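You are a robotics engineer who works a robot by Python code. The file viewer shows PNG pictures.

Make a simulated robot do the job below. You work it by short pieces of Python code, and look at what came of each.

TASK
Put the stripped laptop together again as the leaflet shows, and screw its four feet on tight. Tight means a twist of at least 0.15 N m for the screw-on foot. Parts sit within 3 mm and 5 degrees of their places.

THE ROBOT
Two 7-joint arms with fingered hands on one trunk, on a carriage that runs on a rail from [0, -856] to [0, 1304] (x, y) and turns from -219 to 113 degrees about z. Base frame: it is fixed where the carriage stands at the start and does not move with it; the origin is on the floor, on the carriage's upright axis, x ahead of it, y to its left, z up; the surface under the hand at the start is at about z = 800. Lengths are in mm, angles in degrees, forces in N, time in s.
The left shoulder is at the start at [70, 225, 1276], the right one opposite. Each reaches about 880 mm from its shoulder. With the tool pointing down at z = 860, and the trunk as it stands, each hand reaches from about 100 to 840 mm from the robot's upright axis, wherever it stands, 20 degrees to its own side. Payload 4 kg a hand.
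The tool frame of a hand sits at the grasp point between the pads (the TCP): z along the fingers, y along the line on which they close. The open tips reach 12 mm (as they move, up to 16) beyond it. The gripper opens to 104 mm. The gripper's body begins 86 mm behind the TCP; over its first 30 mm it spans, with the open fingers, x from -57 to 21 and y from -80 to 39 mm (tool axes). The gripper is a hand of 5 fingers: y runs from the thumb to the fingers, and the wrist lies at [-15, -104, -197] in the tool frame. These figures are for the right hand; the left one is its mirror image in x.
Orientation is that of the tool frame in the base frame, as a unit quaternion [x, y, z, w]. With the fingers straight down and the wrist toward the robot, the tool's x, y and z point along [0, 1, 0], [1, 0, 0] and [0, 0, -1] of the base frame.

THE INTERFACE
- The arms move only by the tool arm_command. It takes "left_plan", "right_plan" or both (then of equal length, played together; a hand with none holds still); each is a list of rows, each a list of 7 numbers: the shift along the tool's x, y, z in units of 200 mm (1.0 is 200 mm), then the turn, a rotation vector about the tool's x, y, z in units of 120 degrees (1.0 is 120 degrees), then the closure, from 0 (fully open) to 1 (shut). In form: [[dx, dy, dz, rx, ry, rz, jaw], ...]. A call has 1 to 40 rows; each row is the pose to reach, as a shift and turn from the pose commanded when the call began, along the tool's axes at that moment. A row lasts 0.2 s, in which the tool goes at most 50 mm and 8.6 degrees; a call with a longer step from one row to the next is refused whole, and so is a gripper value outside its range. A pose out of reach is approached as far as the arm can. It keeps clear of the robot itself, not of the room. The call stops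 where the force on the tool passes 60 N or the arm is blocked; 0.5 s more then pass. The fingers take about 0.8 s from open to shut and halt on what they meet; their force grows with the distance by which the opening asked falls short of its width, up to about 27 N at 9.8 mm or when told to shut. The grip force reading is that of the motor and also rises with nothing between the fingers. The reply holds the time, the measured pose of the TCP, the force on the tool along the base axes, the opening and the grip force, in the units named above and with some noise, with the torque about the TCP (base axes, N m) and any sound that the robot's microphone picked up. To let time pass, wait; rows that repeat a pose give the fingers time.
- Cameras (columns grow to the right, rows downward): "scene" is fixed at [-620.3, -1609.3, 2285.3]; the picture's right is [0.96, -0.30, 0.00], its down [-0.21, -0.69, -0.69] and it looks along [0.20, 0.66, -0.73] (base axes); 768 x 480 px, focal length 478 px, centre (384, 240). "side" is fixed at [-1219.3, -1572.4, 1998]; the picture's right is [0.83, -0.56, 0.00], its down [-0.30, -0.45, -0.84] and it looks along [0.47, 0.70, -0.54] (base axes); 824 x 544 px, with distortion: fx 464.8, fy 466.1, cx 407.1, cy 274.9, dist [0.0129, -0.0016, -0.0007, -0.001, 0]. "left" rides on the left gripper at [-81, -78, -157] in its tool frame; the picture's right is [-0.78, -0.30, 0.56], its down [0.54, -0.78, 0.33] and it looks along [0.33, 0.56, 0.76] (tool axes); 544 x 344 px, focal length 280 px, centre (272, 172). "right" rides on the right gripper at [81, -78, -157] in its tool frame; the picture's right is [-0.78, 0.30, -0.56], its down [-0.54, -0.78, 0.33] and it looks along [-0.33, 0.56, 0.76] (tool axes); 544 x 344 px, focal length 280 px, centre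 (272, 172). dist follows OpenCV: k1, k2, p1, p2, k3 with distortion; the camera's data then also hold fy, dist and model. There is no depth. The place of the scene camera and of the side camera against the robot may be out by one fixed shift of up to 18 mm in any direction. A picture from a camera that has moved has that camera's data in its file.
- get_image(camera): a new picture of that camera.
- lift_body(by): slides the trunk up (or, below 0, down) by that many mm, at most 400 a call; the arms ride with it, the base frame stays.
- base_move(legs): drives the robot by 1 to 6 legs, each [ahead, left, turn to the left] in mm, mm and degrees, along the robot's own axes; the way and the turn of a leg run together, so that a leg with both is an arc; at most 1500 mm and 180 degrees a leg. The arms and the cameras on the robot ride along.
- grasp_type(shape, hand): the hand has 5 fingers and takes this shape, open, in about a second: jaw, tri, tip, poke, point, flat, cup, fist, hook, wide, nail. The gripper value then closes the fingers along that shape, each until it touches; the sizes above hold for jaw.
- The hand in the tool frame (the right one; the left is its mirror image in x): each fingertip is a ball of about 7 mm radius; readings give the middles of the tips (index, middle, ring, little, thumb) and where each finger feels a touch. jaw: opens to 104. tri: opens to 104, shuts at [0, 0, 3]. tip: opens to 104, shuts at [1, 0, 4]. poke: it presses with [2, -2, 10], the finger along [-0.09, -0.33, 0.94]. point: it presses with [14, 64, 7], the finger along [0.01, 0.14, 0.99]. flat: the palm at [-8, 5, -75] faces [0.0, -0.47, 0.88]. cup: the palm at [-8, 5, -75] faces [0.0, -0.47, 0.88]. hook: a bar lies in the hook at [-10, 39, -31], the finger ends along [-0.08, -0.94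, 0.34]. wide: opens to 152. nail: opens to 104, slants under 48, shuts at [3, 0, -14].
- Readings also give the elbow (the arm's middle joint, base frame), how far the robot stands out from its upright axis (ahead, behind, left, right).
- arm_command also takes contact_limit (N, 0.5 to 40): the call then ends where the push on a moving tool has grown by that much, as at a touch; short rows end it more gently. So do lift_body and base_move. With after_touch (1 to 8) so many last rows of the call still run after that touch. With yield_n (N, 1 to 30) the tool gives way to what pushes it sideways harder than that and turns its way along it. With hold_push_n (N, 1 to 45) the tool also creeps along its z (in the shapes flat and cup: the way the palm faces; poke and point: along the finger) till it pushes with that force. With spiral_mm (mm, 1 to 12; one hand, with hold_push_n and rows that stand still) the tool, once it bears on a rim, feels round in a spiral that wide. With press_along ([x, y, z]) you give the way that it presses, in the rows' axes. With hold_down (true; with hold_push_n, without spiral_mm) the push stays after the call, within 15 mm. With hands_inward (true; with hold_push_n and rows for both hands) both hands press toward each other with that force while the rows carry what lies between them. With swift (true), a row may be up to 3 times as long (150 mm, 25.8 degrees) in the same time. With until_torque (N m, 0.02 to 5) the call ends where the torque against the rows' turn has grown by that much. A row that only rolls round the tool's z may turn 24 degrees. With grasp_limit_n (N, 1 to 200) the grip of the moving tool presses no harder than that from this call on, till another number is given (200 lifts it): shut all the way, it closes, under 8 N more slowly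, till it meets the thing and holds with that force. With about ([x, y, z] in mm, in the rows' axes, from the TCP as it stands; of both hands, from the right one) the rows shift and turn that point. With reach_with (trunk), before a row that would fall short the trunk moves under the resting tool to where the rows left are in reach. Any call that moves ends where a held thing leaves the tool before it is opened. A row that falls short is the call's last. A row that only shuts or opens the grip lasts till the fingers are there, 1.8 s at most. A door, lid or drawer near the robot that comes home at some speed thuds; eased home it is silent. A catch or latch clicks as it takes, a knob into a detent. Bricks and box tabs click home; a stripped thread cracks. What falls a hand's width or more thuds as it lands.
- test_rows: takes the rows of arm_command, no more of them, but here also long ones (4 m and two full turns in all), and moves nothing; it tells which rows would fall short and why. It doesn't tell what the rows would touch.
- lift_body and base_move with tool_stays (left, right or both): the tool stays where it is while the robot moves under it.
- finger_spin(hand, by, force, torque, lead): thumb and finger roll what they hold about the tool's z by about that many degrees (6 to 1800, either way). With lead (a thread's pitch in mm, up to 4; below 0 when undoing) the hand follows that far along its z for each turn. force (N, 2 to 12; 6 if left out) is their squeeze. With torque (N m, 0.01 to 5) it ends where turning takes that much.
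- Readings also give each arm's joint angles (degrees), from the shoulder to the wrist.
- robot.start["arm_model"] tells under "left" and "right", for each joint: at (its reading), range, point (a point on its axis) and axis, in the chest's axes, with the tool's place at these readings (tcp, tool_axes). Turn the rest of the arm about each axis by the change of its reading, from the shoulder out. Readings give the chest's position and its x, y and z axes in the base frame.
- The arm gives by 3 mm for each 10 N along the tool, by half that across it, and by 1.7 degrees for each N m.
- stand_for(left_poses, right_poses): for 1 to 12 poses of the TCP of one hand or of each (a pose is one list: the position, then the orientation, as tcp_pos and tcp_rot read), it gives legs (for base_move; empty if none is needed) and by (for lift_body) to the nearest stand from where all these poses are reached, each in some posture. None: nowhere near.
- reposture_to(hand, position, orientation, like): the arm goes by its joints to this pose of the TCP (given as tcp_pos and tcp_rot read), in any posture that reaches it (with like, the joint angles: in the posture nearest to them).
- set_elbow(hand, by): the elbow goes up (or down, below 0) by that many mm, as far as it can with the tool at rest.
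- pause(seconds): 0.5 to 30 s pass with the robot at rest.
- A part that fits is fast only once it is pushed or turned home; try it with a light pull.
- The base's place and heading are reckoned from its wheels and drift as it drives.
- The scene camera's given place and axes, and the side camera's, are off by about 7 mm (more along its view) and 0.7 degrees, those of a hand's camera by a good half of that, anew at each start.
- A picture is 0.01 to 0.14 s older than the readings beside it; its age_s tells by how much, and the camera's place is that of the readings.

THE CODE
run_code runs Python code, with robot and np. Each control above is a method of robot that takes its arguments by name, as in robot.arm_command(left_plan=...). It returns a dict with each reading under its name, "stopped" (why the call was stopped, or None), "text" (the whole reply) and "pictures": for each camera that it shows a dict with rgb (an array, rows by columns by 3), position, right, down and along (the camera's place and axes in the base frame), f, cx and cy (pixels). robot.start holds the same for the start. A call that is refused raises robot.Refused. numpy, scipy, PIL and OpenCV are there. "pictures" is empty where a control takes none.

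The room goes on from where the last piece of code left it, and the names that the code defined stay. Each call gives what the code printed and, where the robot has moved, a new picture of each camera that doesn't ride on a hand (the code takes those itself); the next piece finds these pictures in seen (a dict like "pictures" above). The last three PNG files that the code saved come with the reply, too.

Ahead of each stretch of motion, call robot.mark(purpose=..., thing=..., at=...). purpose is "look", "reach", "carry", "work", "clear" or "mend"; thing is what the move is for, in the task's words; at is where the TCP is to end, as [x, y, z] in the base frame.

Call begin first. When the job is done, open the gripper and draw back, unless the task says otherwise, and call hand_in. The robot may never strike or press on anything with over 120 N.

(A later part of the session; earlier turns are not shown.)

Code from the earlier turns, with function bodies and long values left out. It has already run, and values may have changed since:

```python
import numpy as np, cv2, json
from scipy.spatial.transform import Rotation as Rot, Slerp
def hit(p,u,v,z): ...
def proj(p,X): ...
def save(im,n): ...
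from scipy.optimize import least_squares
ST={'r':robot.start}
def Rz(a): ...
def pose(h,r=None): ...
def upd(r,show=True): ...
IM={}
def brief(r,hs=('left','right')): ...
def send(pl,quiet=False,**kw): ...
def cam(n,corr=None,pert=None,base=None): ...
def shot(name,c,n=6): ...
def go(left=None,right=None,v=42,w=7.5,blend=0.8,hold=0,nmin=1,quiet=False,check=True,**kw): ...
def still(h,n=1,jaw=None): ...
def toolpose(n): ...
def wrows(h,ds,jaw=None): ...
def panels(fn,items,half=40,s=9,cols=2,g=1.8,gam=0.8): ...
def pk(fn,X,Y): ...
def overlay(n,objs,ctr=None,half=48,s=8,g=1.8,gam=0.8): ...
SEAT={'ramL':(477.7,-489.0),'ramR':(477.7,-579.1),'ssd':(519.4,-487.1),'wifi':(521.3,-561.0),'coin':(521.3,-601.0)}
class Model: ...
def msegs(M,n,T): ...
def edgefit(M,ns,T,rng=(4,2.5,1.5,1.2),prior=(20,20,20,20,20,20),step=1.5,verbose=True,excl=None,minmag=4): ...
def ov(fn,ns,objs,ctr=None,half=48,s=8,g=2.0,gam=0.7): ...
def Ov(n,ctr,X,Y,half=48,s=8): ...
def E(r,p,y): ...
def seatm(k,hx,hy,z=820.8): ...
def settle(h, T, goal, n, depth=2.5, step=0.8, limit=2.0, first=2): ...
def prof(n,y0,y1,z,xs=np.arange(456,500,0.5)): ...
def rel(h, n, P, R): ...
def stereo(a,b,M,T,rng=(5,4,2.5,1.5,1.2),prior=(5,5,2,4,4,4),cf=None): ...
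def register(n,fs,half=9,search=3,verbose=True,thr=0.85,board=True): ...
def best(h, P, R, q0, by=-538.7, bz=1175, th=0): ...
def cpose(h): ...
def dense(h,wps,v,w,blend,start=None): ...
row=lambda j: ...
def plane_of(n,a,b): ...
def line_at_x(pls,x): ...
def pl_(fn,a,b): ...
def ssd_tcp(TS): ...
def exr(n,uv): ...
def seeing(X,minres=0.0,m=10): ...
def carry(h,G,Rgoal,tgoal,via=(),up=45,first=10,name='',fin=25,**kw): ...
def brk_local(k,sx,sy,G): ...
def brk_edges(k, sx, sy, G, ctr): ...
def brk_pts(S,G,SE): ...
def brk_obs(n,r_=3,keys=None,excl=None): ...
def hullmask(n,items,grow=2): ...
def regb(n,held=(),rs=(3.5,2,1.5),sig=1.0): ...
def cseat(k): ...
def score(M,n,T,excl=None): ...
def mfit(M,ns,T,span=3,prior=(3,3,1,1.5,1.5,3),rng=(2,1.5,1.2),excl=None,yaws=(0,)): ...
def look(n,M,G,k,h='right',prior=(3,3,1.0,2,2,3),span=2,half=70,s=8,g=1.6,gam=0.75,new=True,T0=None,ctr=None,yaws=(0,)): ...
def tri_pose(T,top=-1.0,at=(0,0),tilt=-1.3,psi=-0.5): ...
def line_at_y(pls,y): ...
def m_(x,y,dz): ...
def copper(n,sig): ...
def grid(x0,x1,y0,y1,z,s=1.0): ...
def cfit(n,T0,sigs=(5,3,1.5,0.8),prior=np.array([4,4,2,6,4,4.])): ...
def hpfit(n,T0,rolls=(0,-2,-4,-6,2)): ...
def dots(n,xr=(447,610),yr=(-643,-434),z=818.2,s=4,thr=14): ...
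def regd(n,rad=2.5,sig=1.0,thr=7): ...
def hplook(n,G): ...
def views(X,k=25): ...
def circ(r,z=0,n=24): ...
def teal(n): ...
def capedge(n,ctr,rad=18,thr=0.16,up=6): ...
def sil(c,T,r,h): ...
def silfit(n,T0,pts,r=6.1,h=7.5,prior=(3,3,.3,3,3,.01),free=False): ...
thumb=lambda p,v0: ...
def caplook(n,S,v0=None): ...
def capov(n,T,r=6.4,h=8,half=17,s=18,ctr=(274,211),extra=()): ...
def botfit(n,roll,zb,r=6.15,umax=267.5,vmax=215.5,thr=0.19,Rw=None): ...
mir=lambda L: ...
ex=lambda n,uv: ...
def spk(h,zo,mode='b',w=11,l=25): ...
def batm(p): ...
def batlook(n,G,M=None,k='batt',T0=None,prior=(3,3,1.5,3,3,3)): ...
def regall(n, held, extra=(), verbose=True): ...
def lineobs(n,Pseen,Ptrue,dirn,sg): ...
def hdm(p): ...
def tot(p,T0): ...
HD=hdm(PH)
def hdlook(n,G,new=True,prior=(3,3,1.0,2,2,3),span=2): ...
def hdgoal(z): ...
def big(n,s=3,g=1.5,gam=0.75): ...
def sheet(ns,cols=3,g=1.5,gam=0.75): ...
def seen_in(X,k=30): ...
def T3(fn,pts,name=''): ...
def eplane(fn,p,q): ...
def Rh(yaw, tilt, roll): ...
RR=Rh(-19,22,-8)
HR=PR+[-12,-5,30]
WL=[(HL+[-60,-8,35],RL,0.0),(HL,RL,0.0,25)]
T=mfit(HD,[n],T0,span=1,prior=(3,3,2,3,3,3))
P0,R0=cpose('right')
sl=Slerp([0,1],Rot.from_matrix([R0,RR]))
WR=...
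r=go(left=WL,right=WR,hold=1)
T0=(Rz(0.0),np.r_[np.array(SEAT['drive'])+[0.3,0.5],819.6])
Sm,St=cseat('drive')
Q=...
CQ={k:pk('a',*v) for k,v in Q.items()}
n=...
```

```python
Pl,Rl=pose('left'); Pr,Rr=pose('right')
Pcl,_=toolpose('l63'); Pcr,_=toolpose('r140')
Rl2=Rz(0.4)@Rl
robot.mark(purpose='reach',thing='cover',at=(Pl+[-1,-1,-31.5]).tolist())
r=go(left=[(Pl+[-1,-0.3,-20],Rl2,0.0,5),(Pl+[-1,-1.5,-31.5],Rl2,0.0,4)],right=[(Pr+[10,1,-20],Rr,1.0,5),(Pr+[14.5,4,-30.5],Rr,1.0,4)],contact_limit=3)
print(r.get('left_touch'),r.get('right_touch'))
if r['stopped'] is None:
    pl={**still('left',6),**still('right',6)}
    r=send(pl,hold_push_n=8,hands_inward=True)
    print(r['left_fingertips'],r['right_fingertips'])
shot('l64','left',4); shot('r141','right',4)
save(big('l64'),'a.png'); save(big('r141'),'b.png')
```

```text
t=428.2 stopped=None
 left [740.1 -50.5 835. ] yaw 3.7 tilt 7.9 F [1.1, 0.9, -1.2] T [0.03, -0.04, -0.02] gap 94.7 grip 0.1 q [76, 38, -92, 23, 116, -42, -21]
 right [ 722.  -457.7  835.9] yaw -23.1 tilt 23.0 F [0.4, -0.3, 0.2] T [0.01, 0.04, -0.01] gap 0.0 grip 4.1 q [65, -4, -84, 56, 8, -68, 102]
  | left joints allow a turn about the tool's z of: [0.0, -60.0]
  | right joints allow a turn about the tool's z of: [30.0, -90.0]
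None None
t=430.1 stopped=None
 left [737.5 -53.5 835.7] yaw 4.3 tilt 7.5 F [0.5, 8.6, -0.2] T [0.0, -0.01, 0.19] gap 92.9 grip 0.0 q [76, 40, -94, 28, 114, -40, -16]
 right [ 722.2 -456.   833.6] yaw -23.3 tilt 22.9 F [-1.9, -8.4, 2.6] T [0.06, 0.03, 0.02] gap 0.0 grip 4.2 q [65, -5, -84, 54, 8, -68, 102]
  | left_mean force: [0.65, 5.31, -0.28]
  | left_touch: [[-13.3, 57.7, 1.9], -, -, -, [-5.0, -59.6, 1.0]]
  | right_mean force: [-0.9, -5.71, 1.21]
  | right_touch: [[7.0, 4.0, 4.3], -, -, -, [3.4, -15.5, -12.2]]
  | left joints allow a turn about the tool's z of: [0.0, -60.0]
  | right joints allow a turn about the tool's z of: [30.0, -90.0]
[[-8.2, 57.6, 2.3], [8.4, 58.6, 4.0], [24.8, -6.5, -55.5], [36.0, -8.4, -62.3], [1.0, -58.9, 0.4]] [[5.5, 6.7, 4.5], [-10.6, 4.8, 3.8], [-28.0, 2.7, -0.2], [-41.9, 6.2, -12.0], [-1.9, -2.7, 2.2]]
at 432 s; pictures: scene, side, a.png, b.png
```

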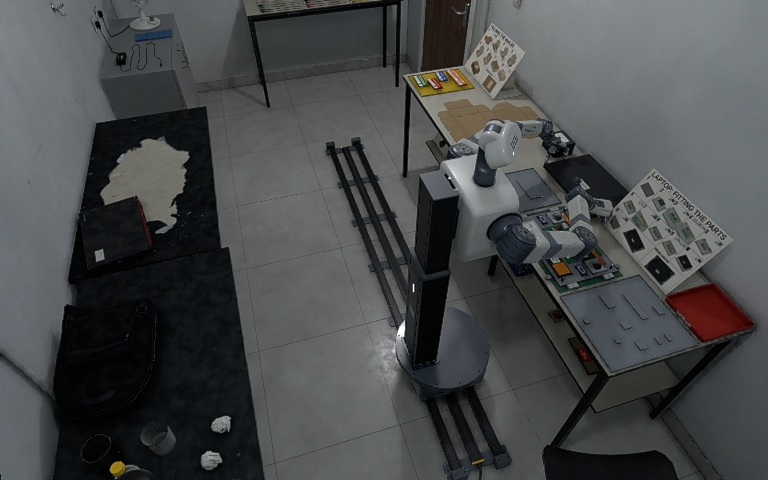

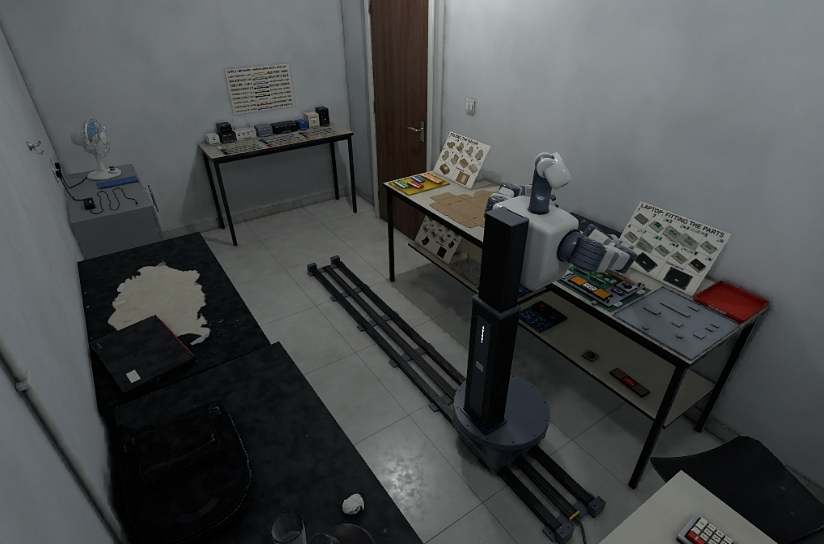

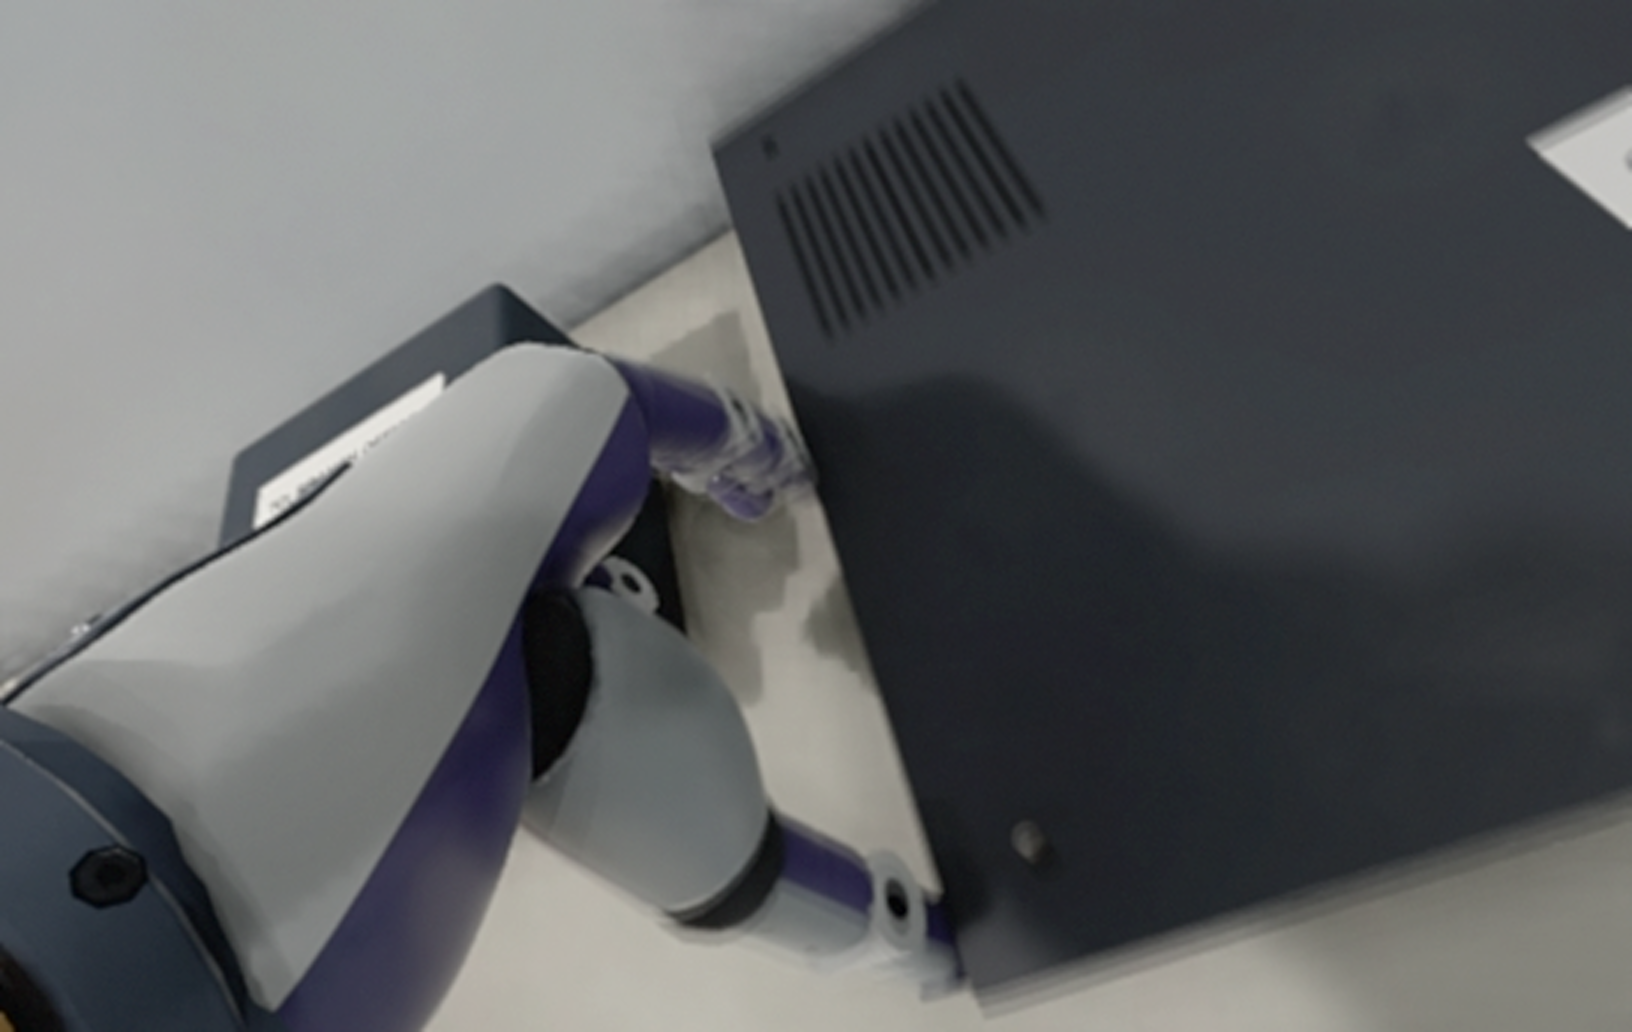

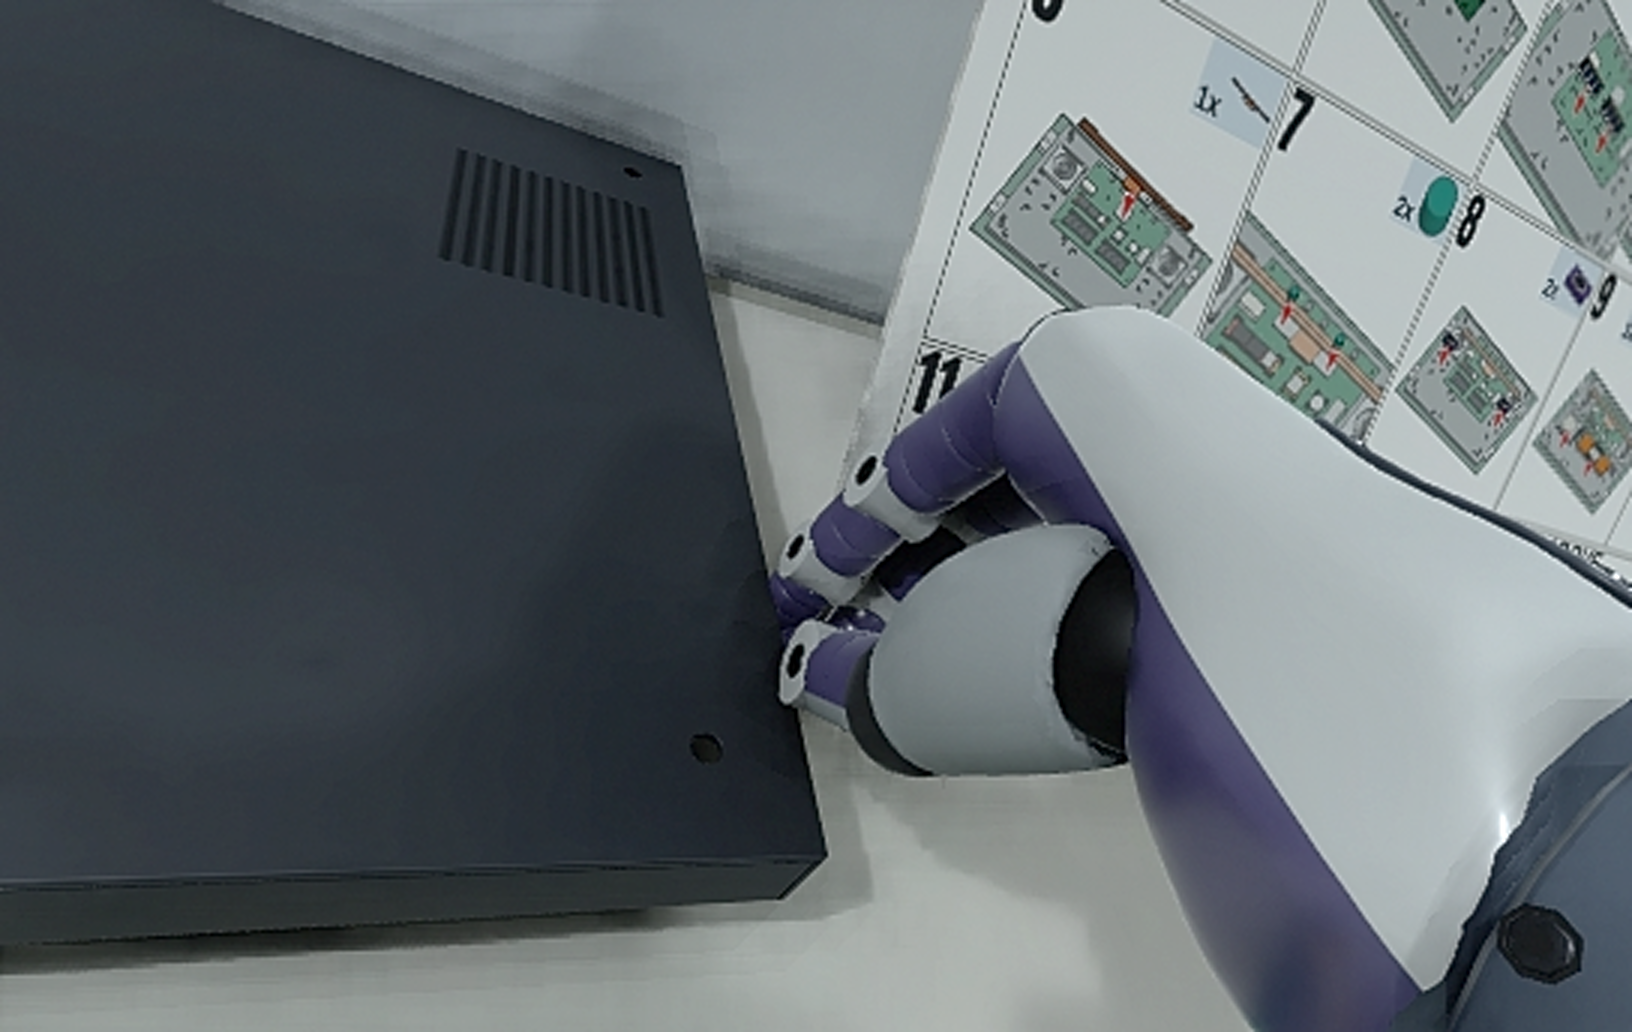

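```python
r=robot.get_image(camera='left'); print(r['text'])
shot('l65','left',3); save(big('l65'),'a.png')
st=IM['l64'].get('state'); print({k:st[k] for k in st if 'left' in k})
```

```text
taken
{'left_tcp_pos': [737.5, -53.5, 835.7], 'left_tcp_rot': [0.679, 0.732, -0.046, 0.047], 'left_wrist_force': [0.5, 8.6, -0.2], 'left_mean force': [0.65, 5.31, -0.28], 'left_torque': [0.0, -0.01, 0.19], 'left_finger_gap': 92.9, 'left_grasp_force': 0.0, 'left_shape': 'tri', 'left_fingertips': [[-8.2, 57.6, 2.3], [8.4, 58.6, 4.0], [24.8, -6.5, -55.5], [36.0, -8.4, -62.3], [1.0, -58.9, 0.4]], 'left_touch': [[-13.3, 57.7, 1.9], None, None, None, [-5.0, -59.6, 1.0]], 'left_joint angles': [76.4, 40.0, -93.9, 27.7, 113.8, -40.4, -16.0], 'left_elbow': [337.2, -112.1, 1110.7], "left joints allow a turn about the tool's z of": [0.0, -60.0], 'trunk travel left (down, up)': [-671.0, 269.0]}
at 435 s; pictures: a.png
```

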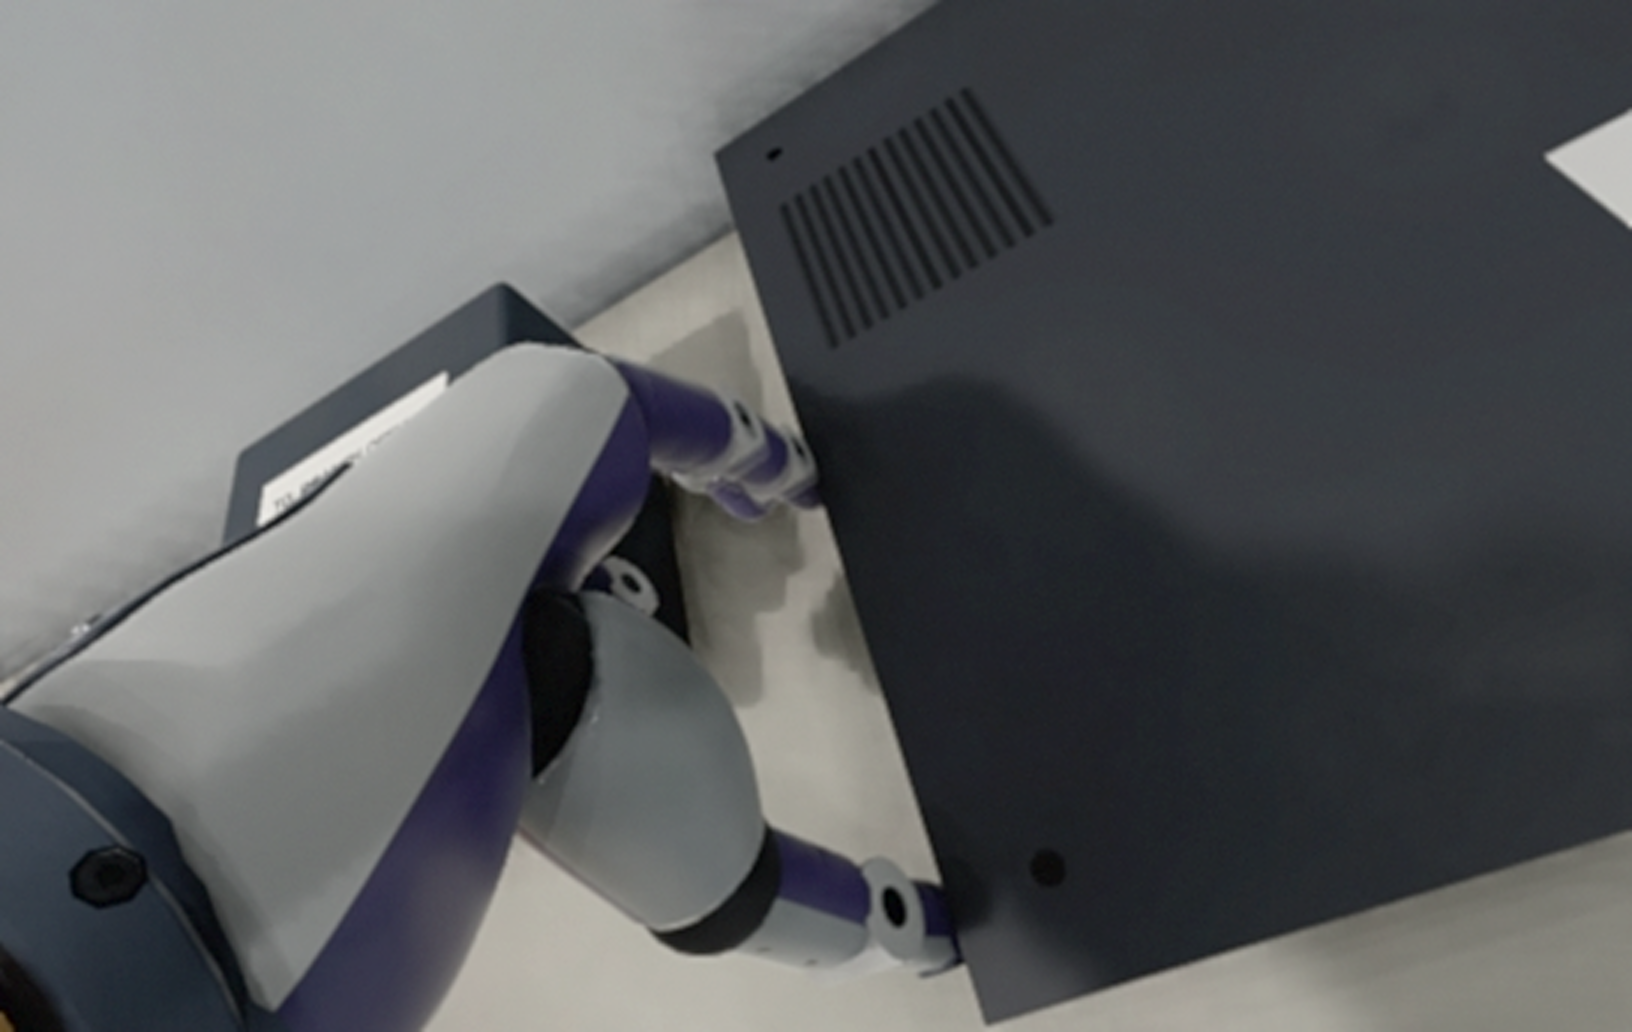

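```python
r=upd(robot.pause(seconds=0.5),False); brief(r); print(r['left_fingertips'],r['right_fingertips'])
shot('l66','left',1); shot('r142','right',1)
save(np.vstack([big('l66',2),big('r142',2)]),'a.png')
```

```text
t=437.1 stopped=None
 left [739.  -52.5 838. ] yaw 4.7 tilt 7.5 F [0.7, 9.4, -0.5] T [0.01, -0.04, 0.32] gap 92.3 grip 0.1 q [76, 40, -94, 28, 114, -40, -15]
 right [ 723.3 -454.4  835.2] yaw -23.5 tilt 22.9 F [-1.0, -9.3, 2.6] T [0.04, 0.04, 0.04] gap 0.0 grip 4.1 q [65, -5, -84, 54, 8, -68, 102]
  | left_mean force: [1.02, 9.28, -0.48]
  | left_touch: [[-12.9, 52.3, 4.6], -, -, -, [-6.6, -56.2, 1.9]]
  | right_mean force: [-1.29, -9.6, 1.84]
  | right_touch: [[8.5, 4.8, 4.0], -, -, -, [3.0, -13.4, -11.0]]
[[-8.1, 51.0, 3.3], [8.4, 58.6, 4.0], [24.8, -6.5, -55.5], [36.0, -8.4, -62.3], [0.1, -54.9, 1.7]] [[5.5, 6.7, 4.5], [-10.6, 4.8, 3.8], [-28.0, 2.7, -0.2], [-41.9, 6.2, -12.0], [-2.0, -2.3, 1.5]]
at 438 s; pictures: scene, side, a.png
```

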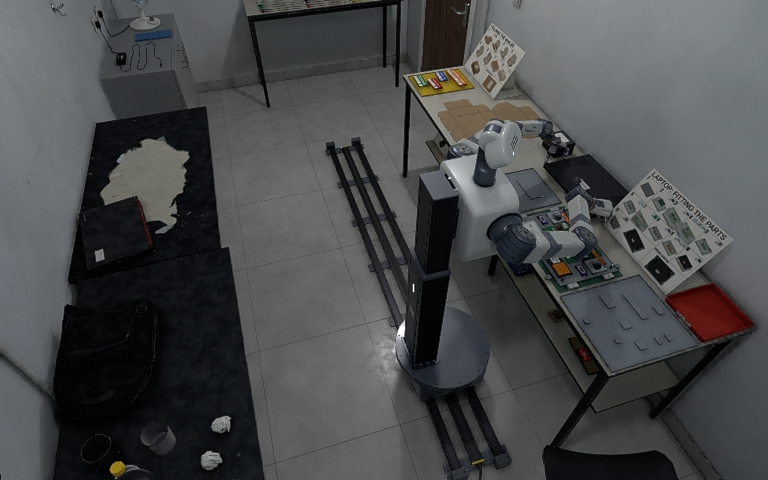

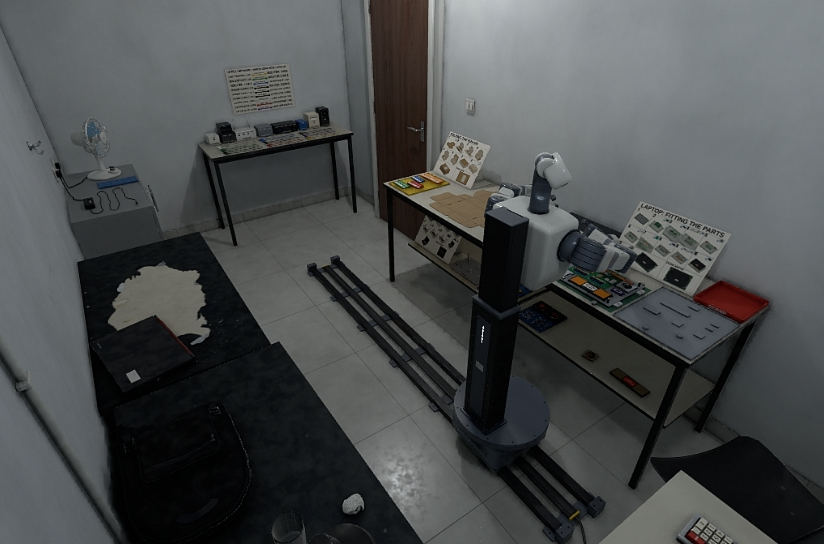

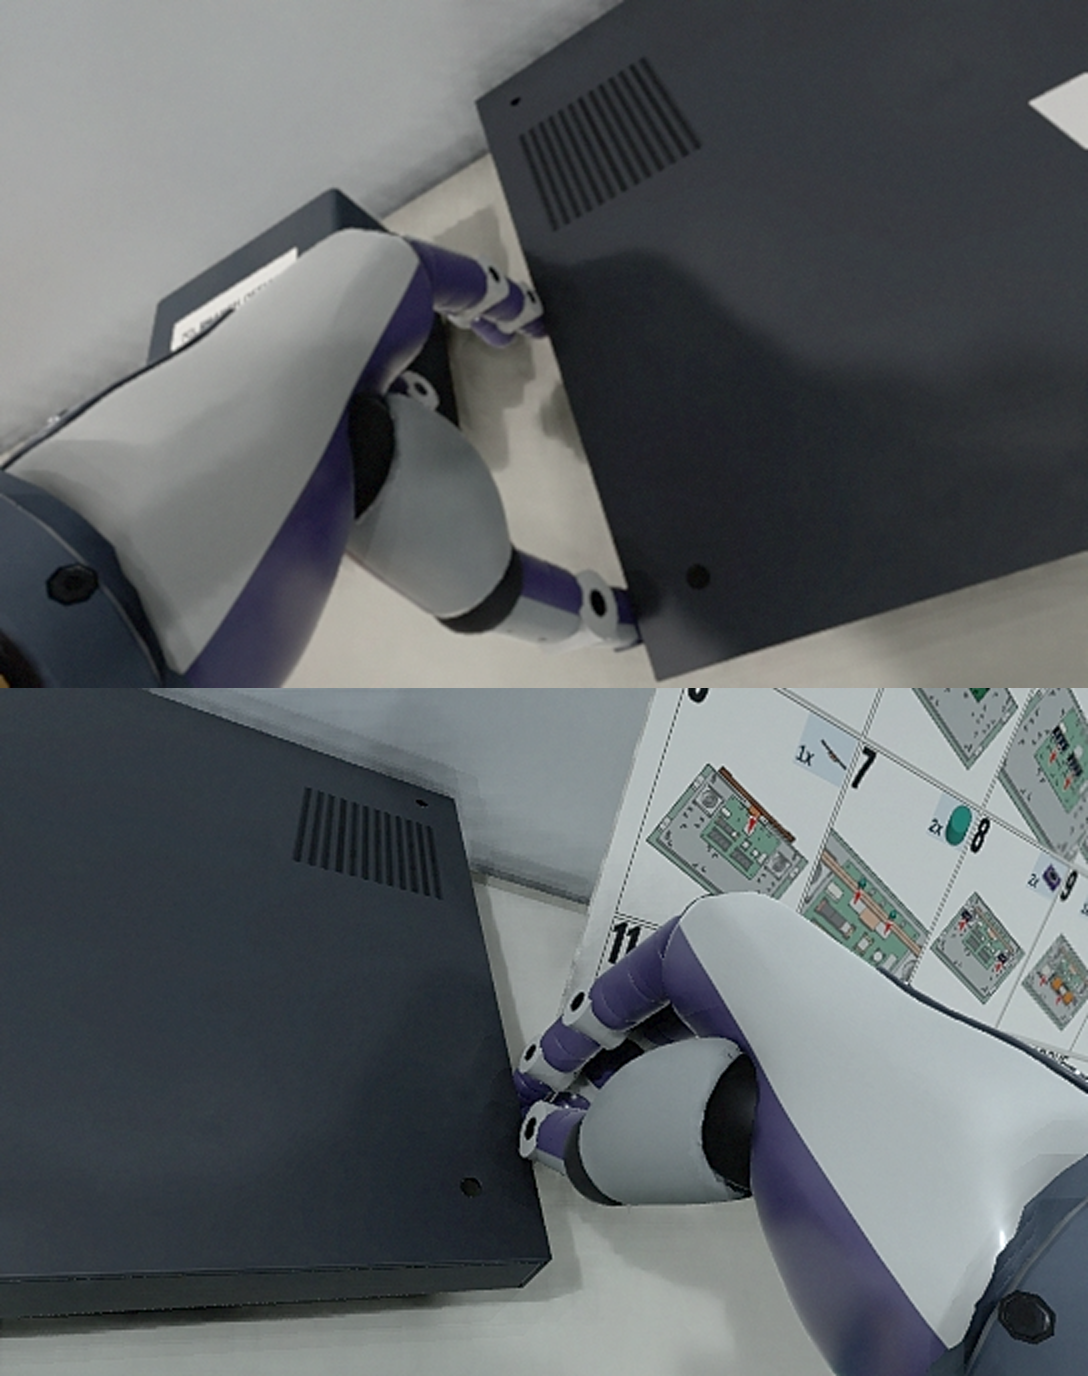

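```python
def both(ds): return {**wrows('left',ds),**wrows('right',ds)}
mid=(pose('left')[0]+pose('right')[0])/2
robot.mark(purpose='carry',thing='cover',at=(pose('right')[0]+[0,0,10]).tolist())
r=send(both([(0,0,z) for z in (0,0,0,0,1.5,4,7,10,10,10,10)]),hold_push_n=14,hands_inward=True)
print(r['left_fingertips'],r['right_fingertips'])
shot('l67','left',2); shot('r143','right',2)
save(np.vstack([big('l67',2),big('r143',2)]),'a.png')
```

```text
t=440.3 stopped=None
 left [738.7 -53.5 845. ] yaw 5.2 tilt 7.1 F [3.3, 13.9, -1.6] T [0.07, 0.12, 0.52] gap 88.9 grip 0.1 q [78, 42, -95, 31, 111, -40, -12]
 right [ 723.8 -454.6  842.2] yaw -23.7 tilt 22.8 F [-2.0, -13.9, -1.6] T [-0.01, 0.04, -0.02] gap 0.0 grip 3.8 q [65, -5, -83, 54, 8, -69, 101]
  | left_mean force: [1.57, 14.2, -1.38]
  | left_touch: [[-13.6, 53.3, 6.1], -, -, -, [-5.5, -53.3, 2.2]]
  | right_mean force: [-1.74, -13.94, -0.91]
  | right_touch: [[7.0, 5.4, 3.6], -, -, -, [2.0, -14.2, -10.9]]
  | left joints allow a turn about the tool's z of: [10.0, -60.0]
  | right joints allow a turn about the tool's z of: [30.0, -90.0]
[[-8.0, 50.3, 5.4], [8.4, 58.6, 4.0], [24.8, -6.5, -55.5], [36.0, -8.4, -62.3], [-0.8, -53.9, 2.1]] [[5.6, 6.7, 3.5], [-10.6, 4.8, 3.8], [-28.0, 2.7, -0.2], [-41.9, 6.2, -12.0], [-2.0, -2.3, 1.5]]
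at 441 s; pictures: scene, side, a.png
```

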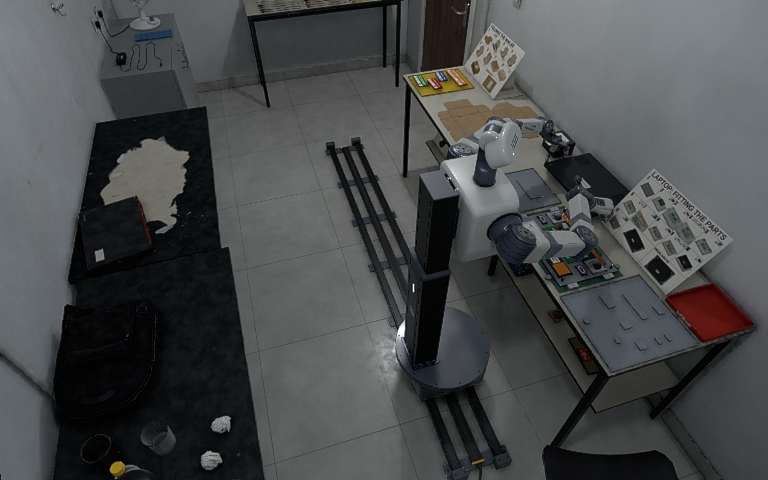

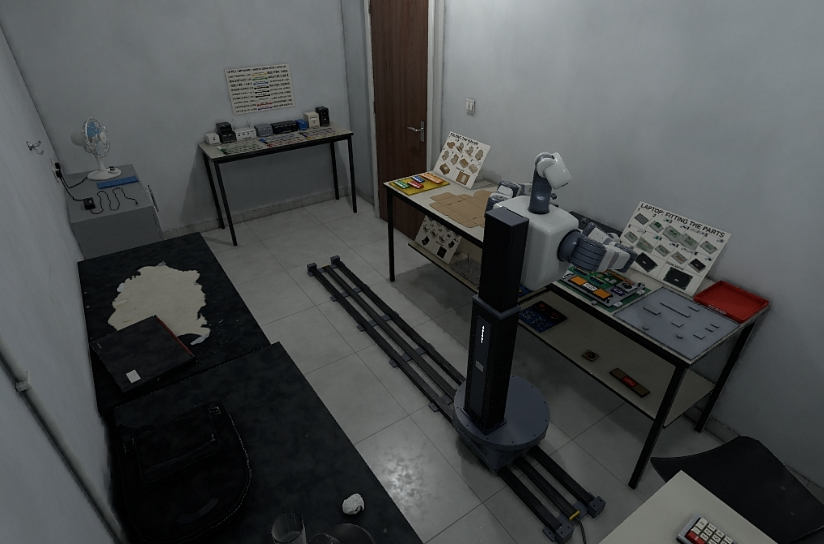

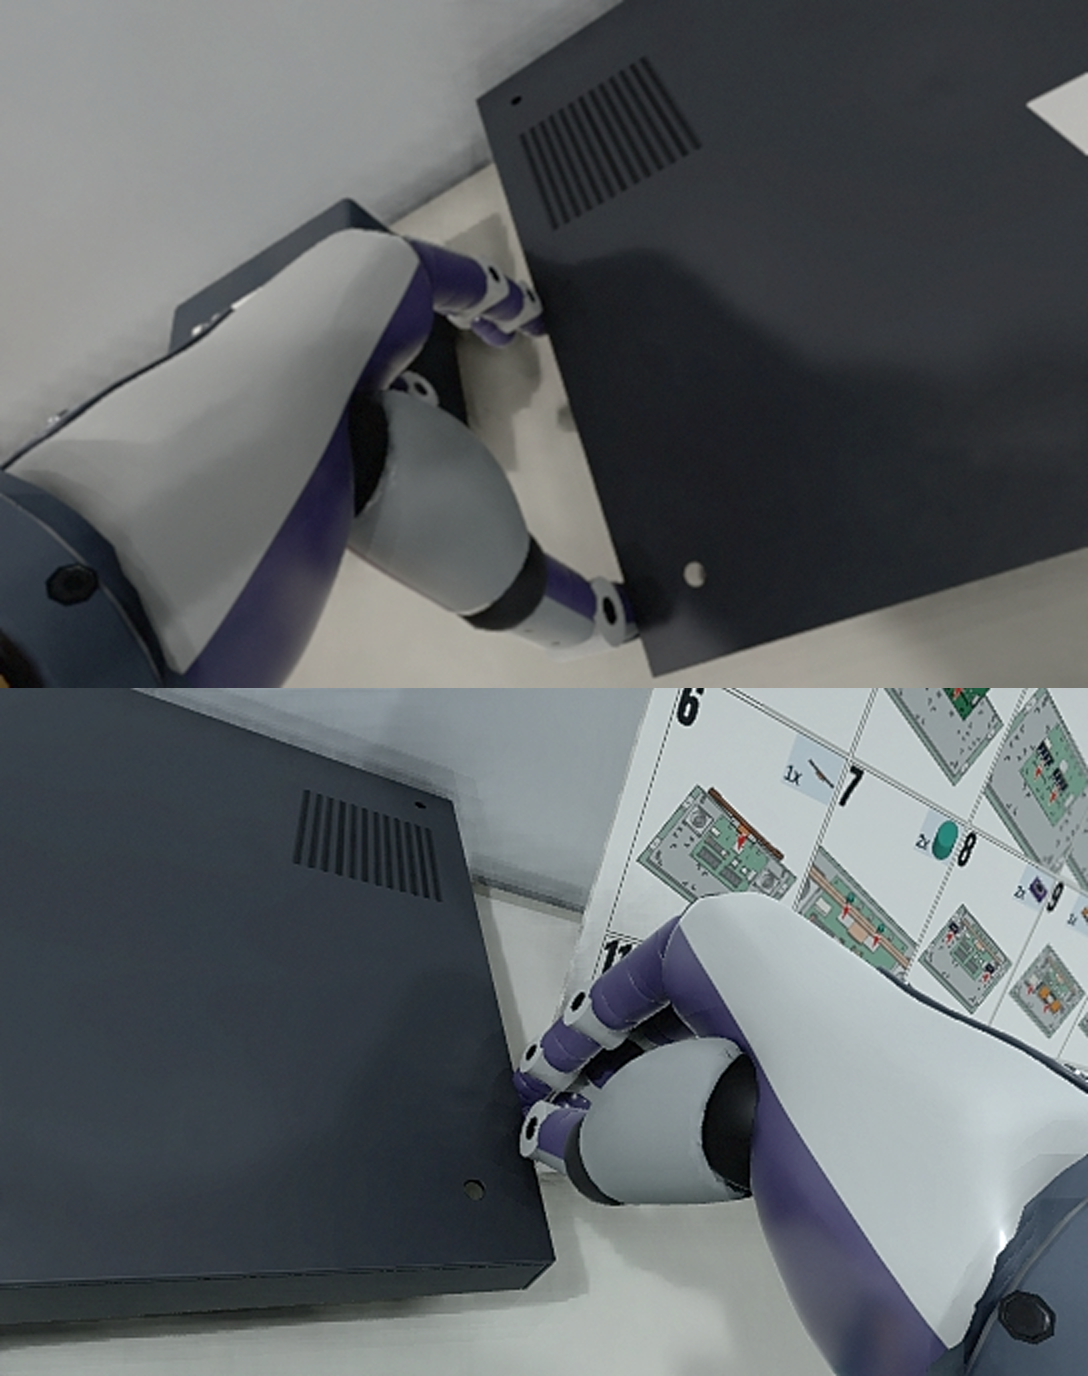

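```python
robot.mark(purpose='carry',thing='cover',at=(pose('right')[0]+[0,0,90]).tolist())
r=upd(robot.lift_body(by=90),False); brief(r)
print(r['left_fingertips'],r['right_fingertips'])
shot('l68','left',2); shot('r144','right',2)
save(np.vstack([big('l68',2),big('r144',2)]),'a.png')
```

```text
t=443.2 stopped=None
 left [739.  -53.  933.7] yaw 5.2 tilt 7.2 F [2.2, 13.5, -1.6] T [0.06, 0.15, 0.41] gap 89.0 grip 0.2 q [78, 42, -95, 31, 111, -40, -12]
 right [ 723.8 -454.5  931.8] yaw -23.7 tilt 22.8 F [-1.5, -14.0, -1.2] T [0.01, 0.05, -0.02] gap 0.0 grip 3.5 q [65, -5, -83, 54, 8, -69, 101]
  | left_touch: [[-12.9, 53.1, 5.9], -, -, -, [-5.7, -54.7, 1.6]]
  | right_touch: [[7.2, 5.5, 3.8], -, -, -, [1.3, -13.9, -10.8]]
[[-8.0, 50.3, 5.4], [8.4, 58.6, 4.0], [24.8, -6.5, -55.5], [36.0, -8.4, -62.3], [-0.8, -53.9, 2.1]] [[5.6, 6.7, 3.5], [-10.6, 4.8, 3.8], [-28.0, 2.7, -0.2], [-41.9, 6.2, -12.0], [-2.0, -2.3, 1.5]]
at 444 s; pictures: scene, side, a.png
```

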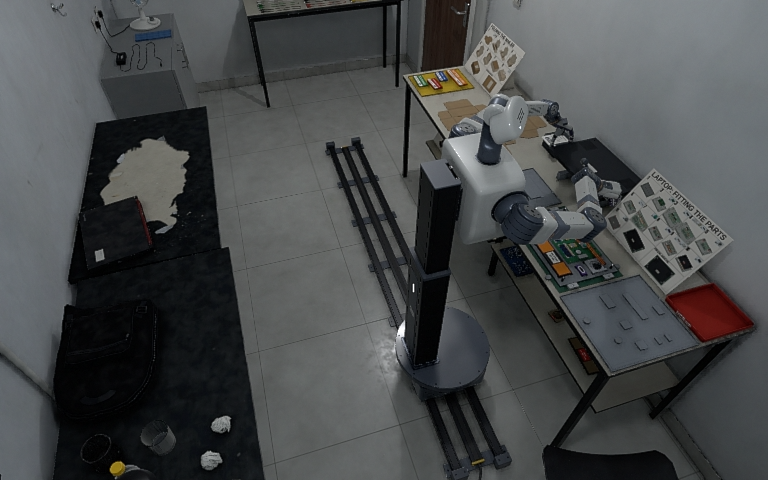

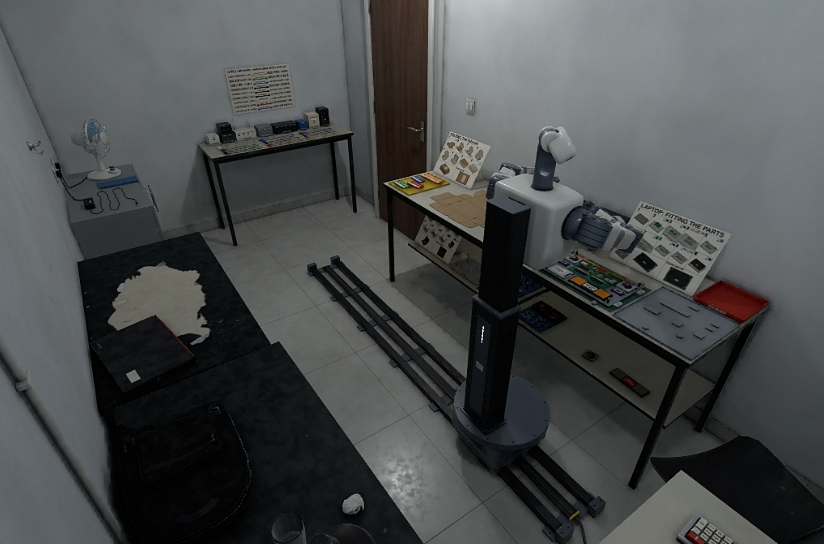

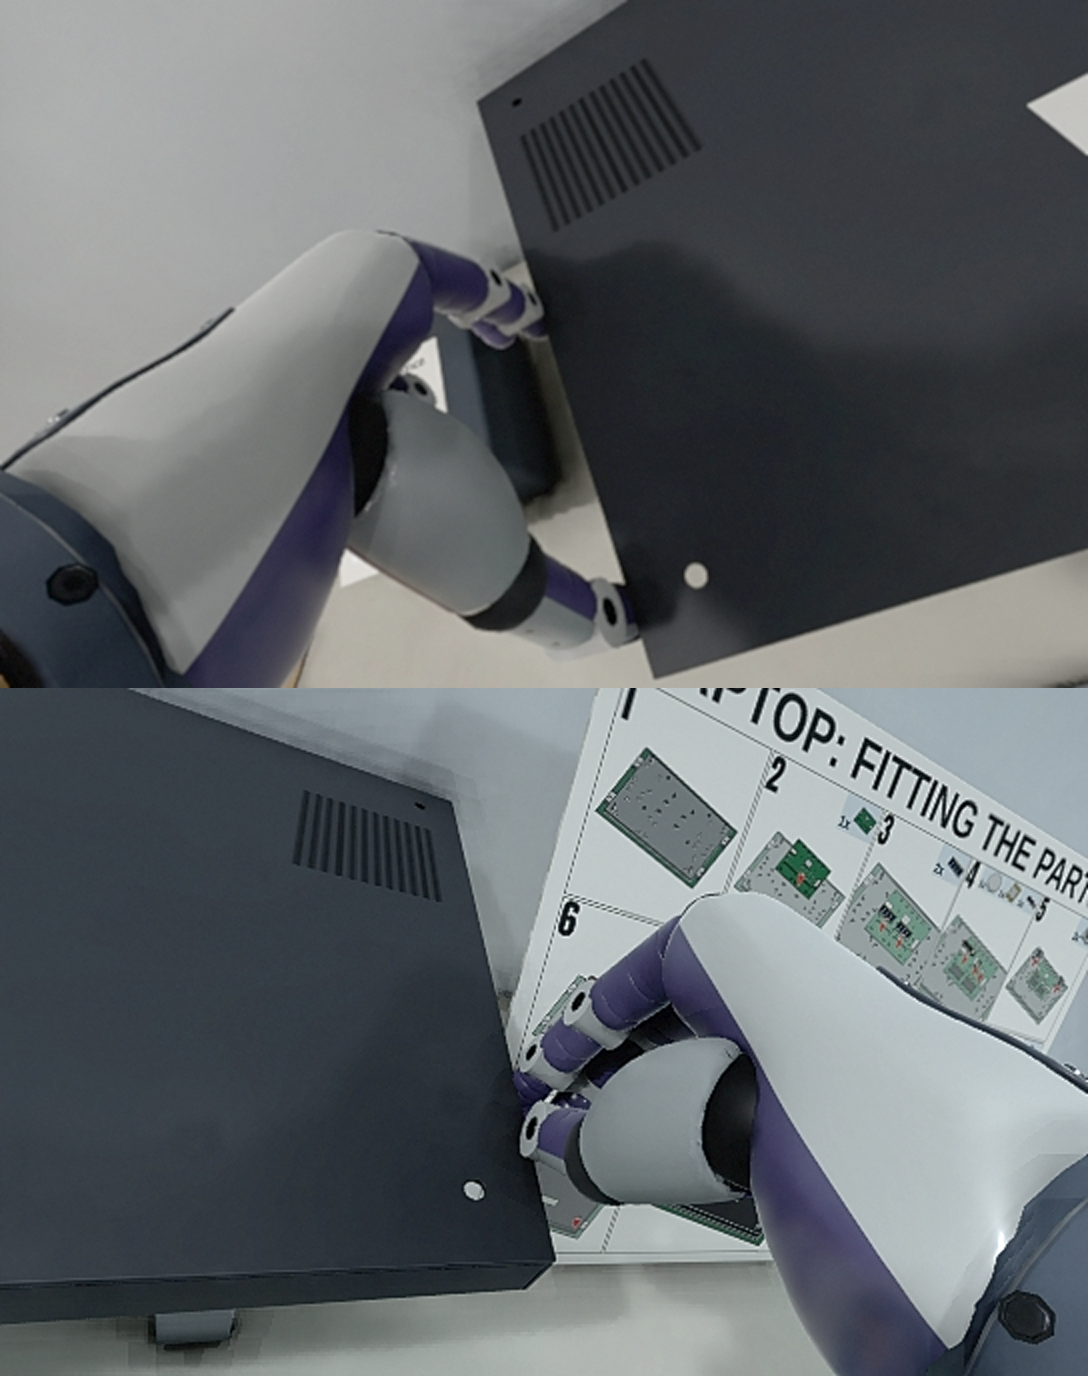

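```python
from scipy.ndimage import map_coordinates, gaussian_filter
HX,HY,CH=130.15,192.1,18.5
HOLE={'FL':np.array([110.15,172.1,0]),'FR':np.array([110.15,-172.1,0]),'NL':np.array([-110.15,172.1,0]),'NR':np.array([-110.15,-172.1,0])}
def gray(n): return gaussian_filter((IM[n]['rgb'].astype(float)/255).mean(2)**0.8,0.5)
def cov_pts(n):
    h=IM[n]['cam']; S=[]; s=1 if h=='left' else -1
    xs=np.r_[np.arange(-128,-123,1.5),np.arange(-100,-32,4),np.arange(5,128,5)] if s>0 else np.r_[np.arange(-128,-108,2),np.arange(-45,128,5)]
    for x in xs: S.append(([x,s*HY,0],[1,0,0],'e'))
    for y in np.arange(20,190,5):
        S.append(([HX,s*y,0],[0,1,0],'e'))
        S.append(([-HX,s*y,0],[0,1,0],'e') if s>0 else ([-HX,s*y,-CH],[0,1,0],'b'))
    if s<0:
        for z in (-4,-8,-12,-15): S.append(([-HX,-HY,z],[0,0,1],'e'))
    for k in (('FL','NL') if s>0 else ('FR','NR')):
        for a in np.radians(np.arange(0,360,15 if k[0]=='N' else 45)): S.append((HOLE[k]+3.0*np.array([np.cos(a),np.sin(a),0]),[-np.sin(a),np.cos(a),0],'h'+k[0]))
    return np.array([x[0] for x in S],float),np.array([x[1] for x in S],float),np.array([x[2] for x in S])
def eobs(n,X,D,rad,g=None,c=None):
    c=c or cam(n); g=gray(n) if g is None else g; uv=proj(c,X); t=proj(c,X+0.3*D)-uv; t/=np.linalg.norm(t,axis=1)[:,None]; nn=np.c_[-t[:,1],t[:,0]]
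    ss=np.arange(-rad-1,rad+1.01,0.25); P=uv[:,None]+nn[:,None]*ss[None,:,None]
    v=map_coordinates(g,[P[...,1],P[...,0]],order=1,mode='nearest'); d=np.abs(v[:,4:]-v[:,:-4]); sc=ss[2:-2]
    d=d*np.exp(-0.5*(sc/(1.2*rad))**2); j=d.argmax(1); off=np.array([ (d[i,max(0,k-4):k+5]**2*sc[max(0,k-4):k+5]).sum()/((d[i,max(0,k-4):k+5]**2).sum()+1e-12) for i,k in enumerate(j)])
    ok=(uv[:,0]>3)&(uv[:,0]<540)&(uv[:,1]>3)&(uv[:,1]<340)&(d.max(1)>0.008)
    return uv+nn*off[:,None],nn,ok
def Tadd(T,x): return (Rot.from_rotvec(np.radians(x[3:])).as_matrix()@T[0],T[1]+x[:3])
def cfit(ns,T0,rads=(8,5,3,2,1.5),prior=(10,10,10,3,3,3),verbose=True):
    T=T0; x=np.zeros(6); G_={n:gray(n) for n in ns}
    for rad in rads:
        obs=[]
        for n in ns:
            X,D,K=cov_pts(n); keep=np.array([not k.startswith('h') or rad<=2 for k in K])&((K!='hF')|(rad<=1.5)); X,D,K=X[keep],D[keep],K[keep]
            q,nn,ok=eobs(n,X@T[0].T+T[1],D@T[0].T,rad,G_[n]); obs.append((cam(n),X[ok],q[ok],nn[ok]))
        def res(x):
            Tt=Tadd(T0,x); e=np.concatenate([((proj(c,X@Tt[0].T+Tt[1])-q)*nn).sum(1) for c,X,q,nn in obs]); sc=max(0.4,rad/4)
            return np.r_[np.sign(e)*sc*np.sqrt(np.log1p((e/sc)**2))/0.5,x/np.array(prior)]
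        s=least_squares(res,x); x=s.x; T=Tadd(T0,x)
    if verbose: print('cfit',ns,'t',T[1].round(2),'rpy',Rot.from_matrix(T[0]).as_euler('xyz',degrees=True).round(2),'med %.2f'%(np.median(np.abs(s.fun[:-6]))*.5),len(s.fun)-6)
    return T
def cshow(n,T,s=3,extra=()):
    im=big(n,s,2.0,0.65).copy(); X,D,K=cov_pts(n)
    for u,v in proj(cam(n),X@T[0].T+T[1]): 
        if abs(u)<2000 and abs(v)<2000: cv2.circle(im,(int((u+.5)*s),int((v+.5)*s)),1,(255,0,255),-1)
    for Xe in extra:
        for u,v in proj(cam(n),np.atleast_2d(Xe)):
            if abs(u)<2000 and abs(v)<2000: cv2.circle(im,(int((u+.5)*s),int((v+.5)*s)),1,(255,255,0),-1)
    return im
Tl=cfit(['l63'],(Rz(0.15),np.array([802.3,-256.1,841.4]))); Tr=cfit(['r140'],(Rz(0.15),np.array([802.3,-256.1,841.4])))
T0=(Rz(0.8),np.array([799.5,-256,938.]))
Tl=cfit(['l68'],T0); Tr=cfit(['r144'],T0); TCV=cfit(['l68','r144'],T0)
save(cshow('l68',Tl),'a.png'); save(cshow('r144',Tr),'b.png')
print(hit(cam('r144'),97,318,815))
```

```text
cfit ['l63'] t [ 803.04 -255.58  840.29] rpy [-0.21 -0.14  0.17] med 0.08 121
cfit ['r140'] t [ 801.16 -255.85  841.84] rpy [-0.    0.08  0.19] med 0.12 135
cfit ['l68'] t [ 801.32 -253.29  937.89] rpy [-0.05  0.28  1.39] med 0.07 112
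cfit ['r144'] t [ 798.8  -253.37  939.18] rpy [0.14 0.5  1.54] med 0.12 130
cfit ['l68', 'r144'] t [ 800.38 -253.76  937.99] rpy [-0.    0.25  1.1 ] med 0.26 242
[ 702.65 -365.85  815.  ]
at 444 s; pictures: a.png, b.png
```

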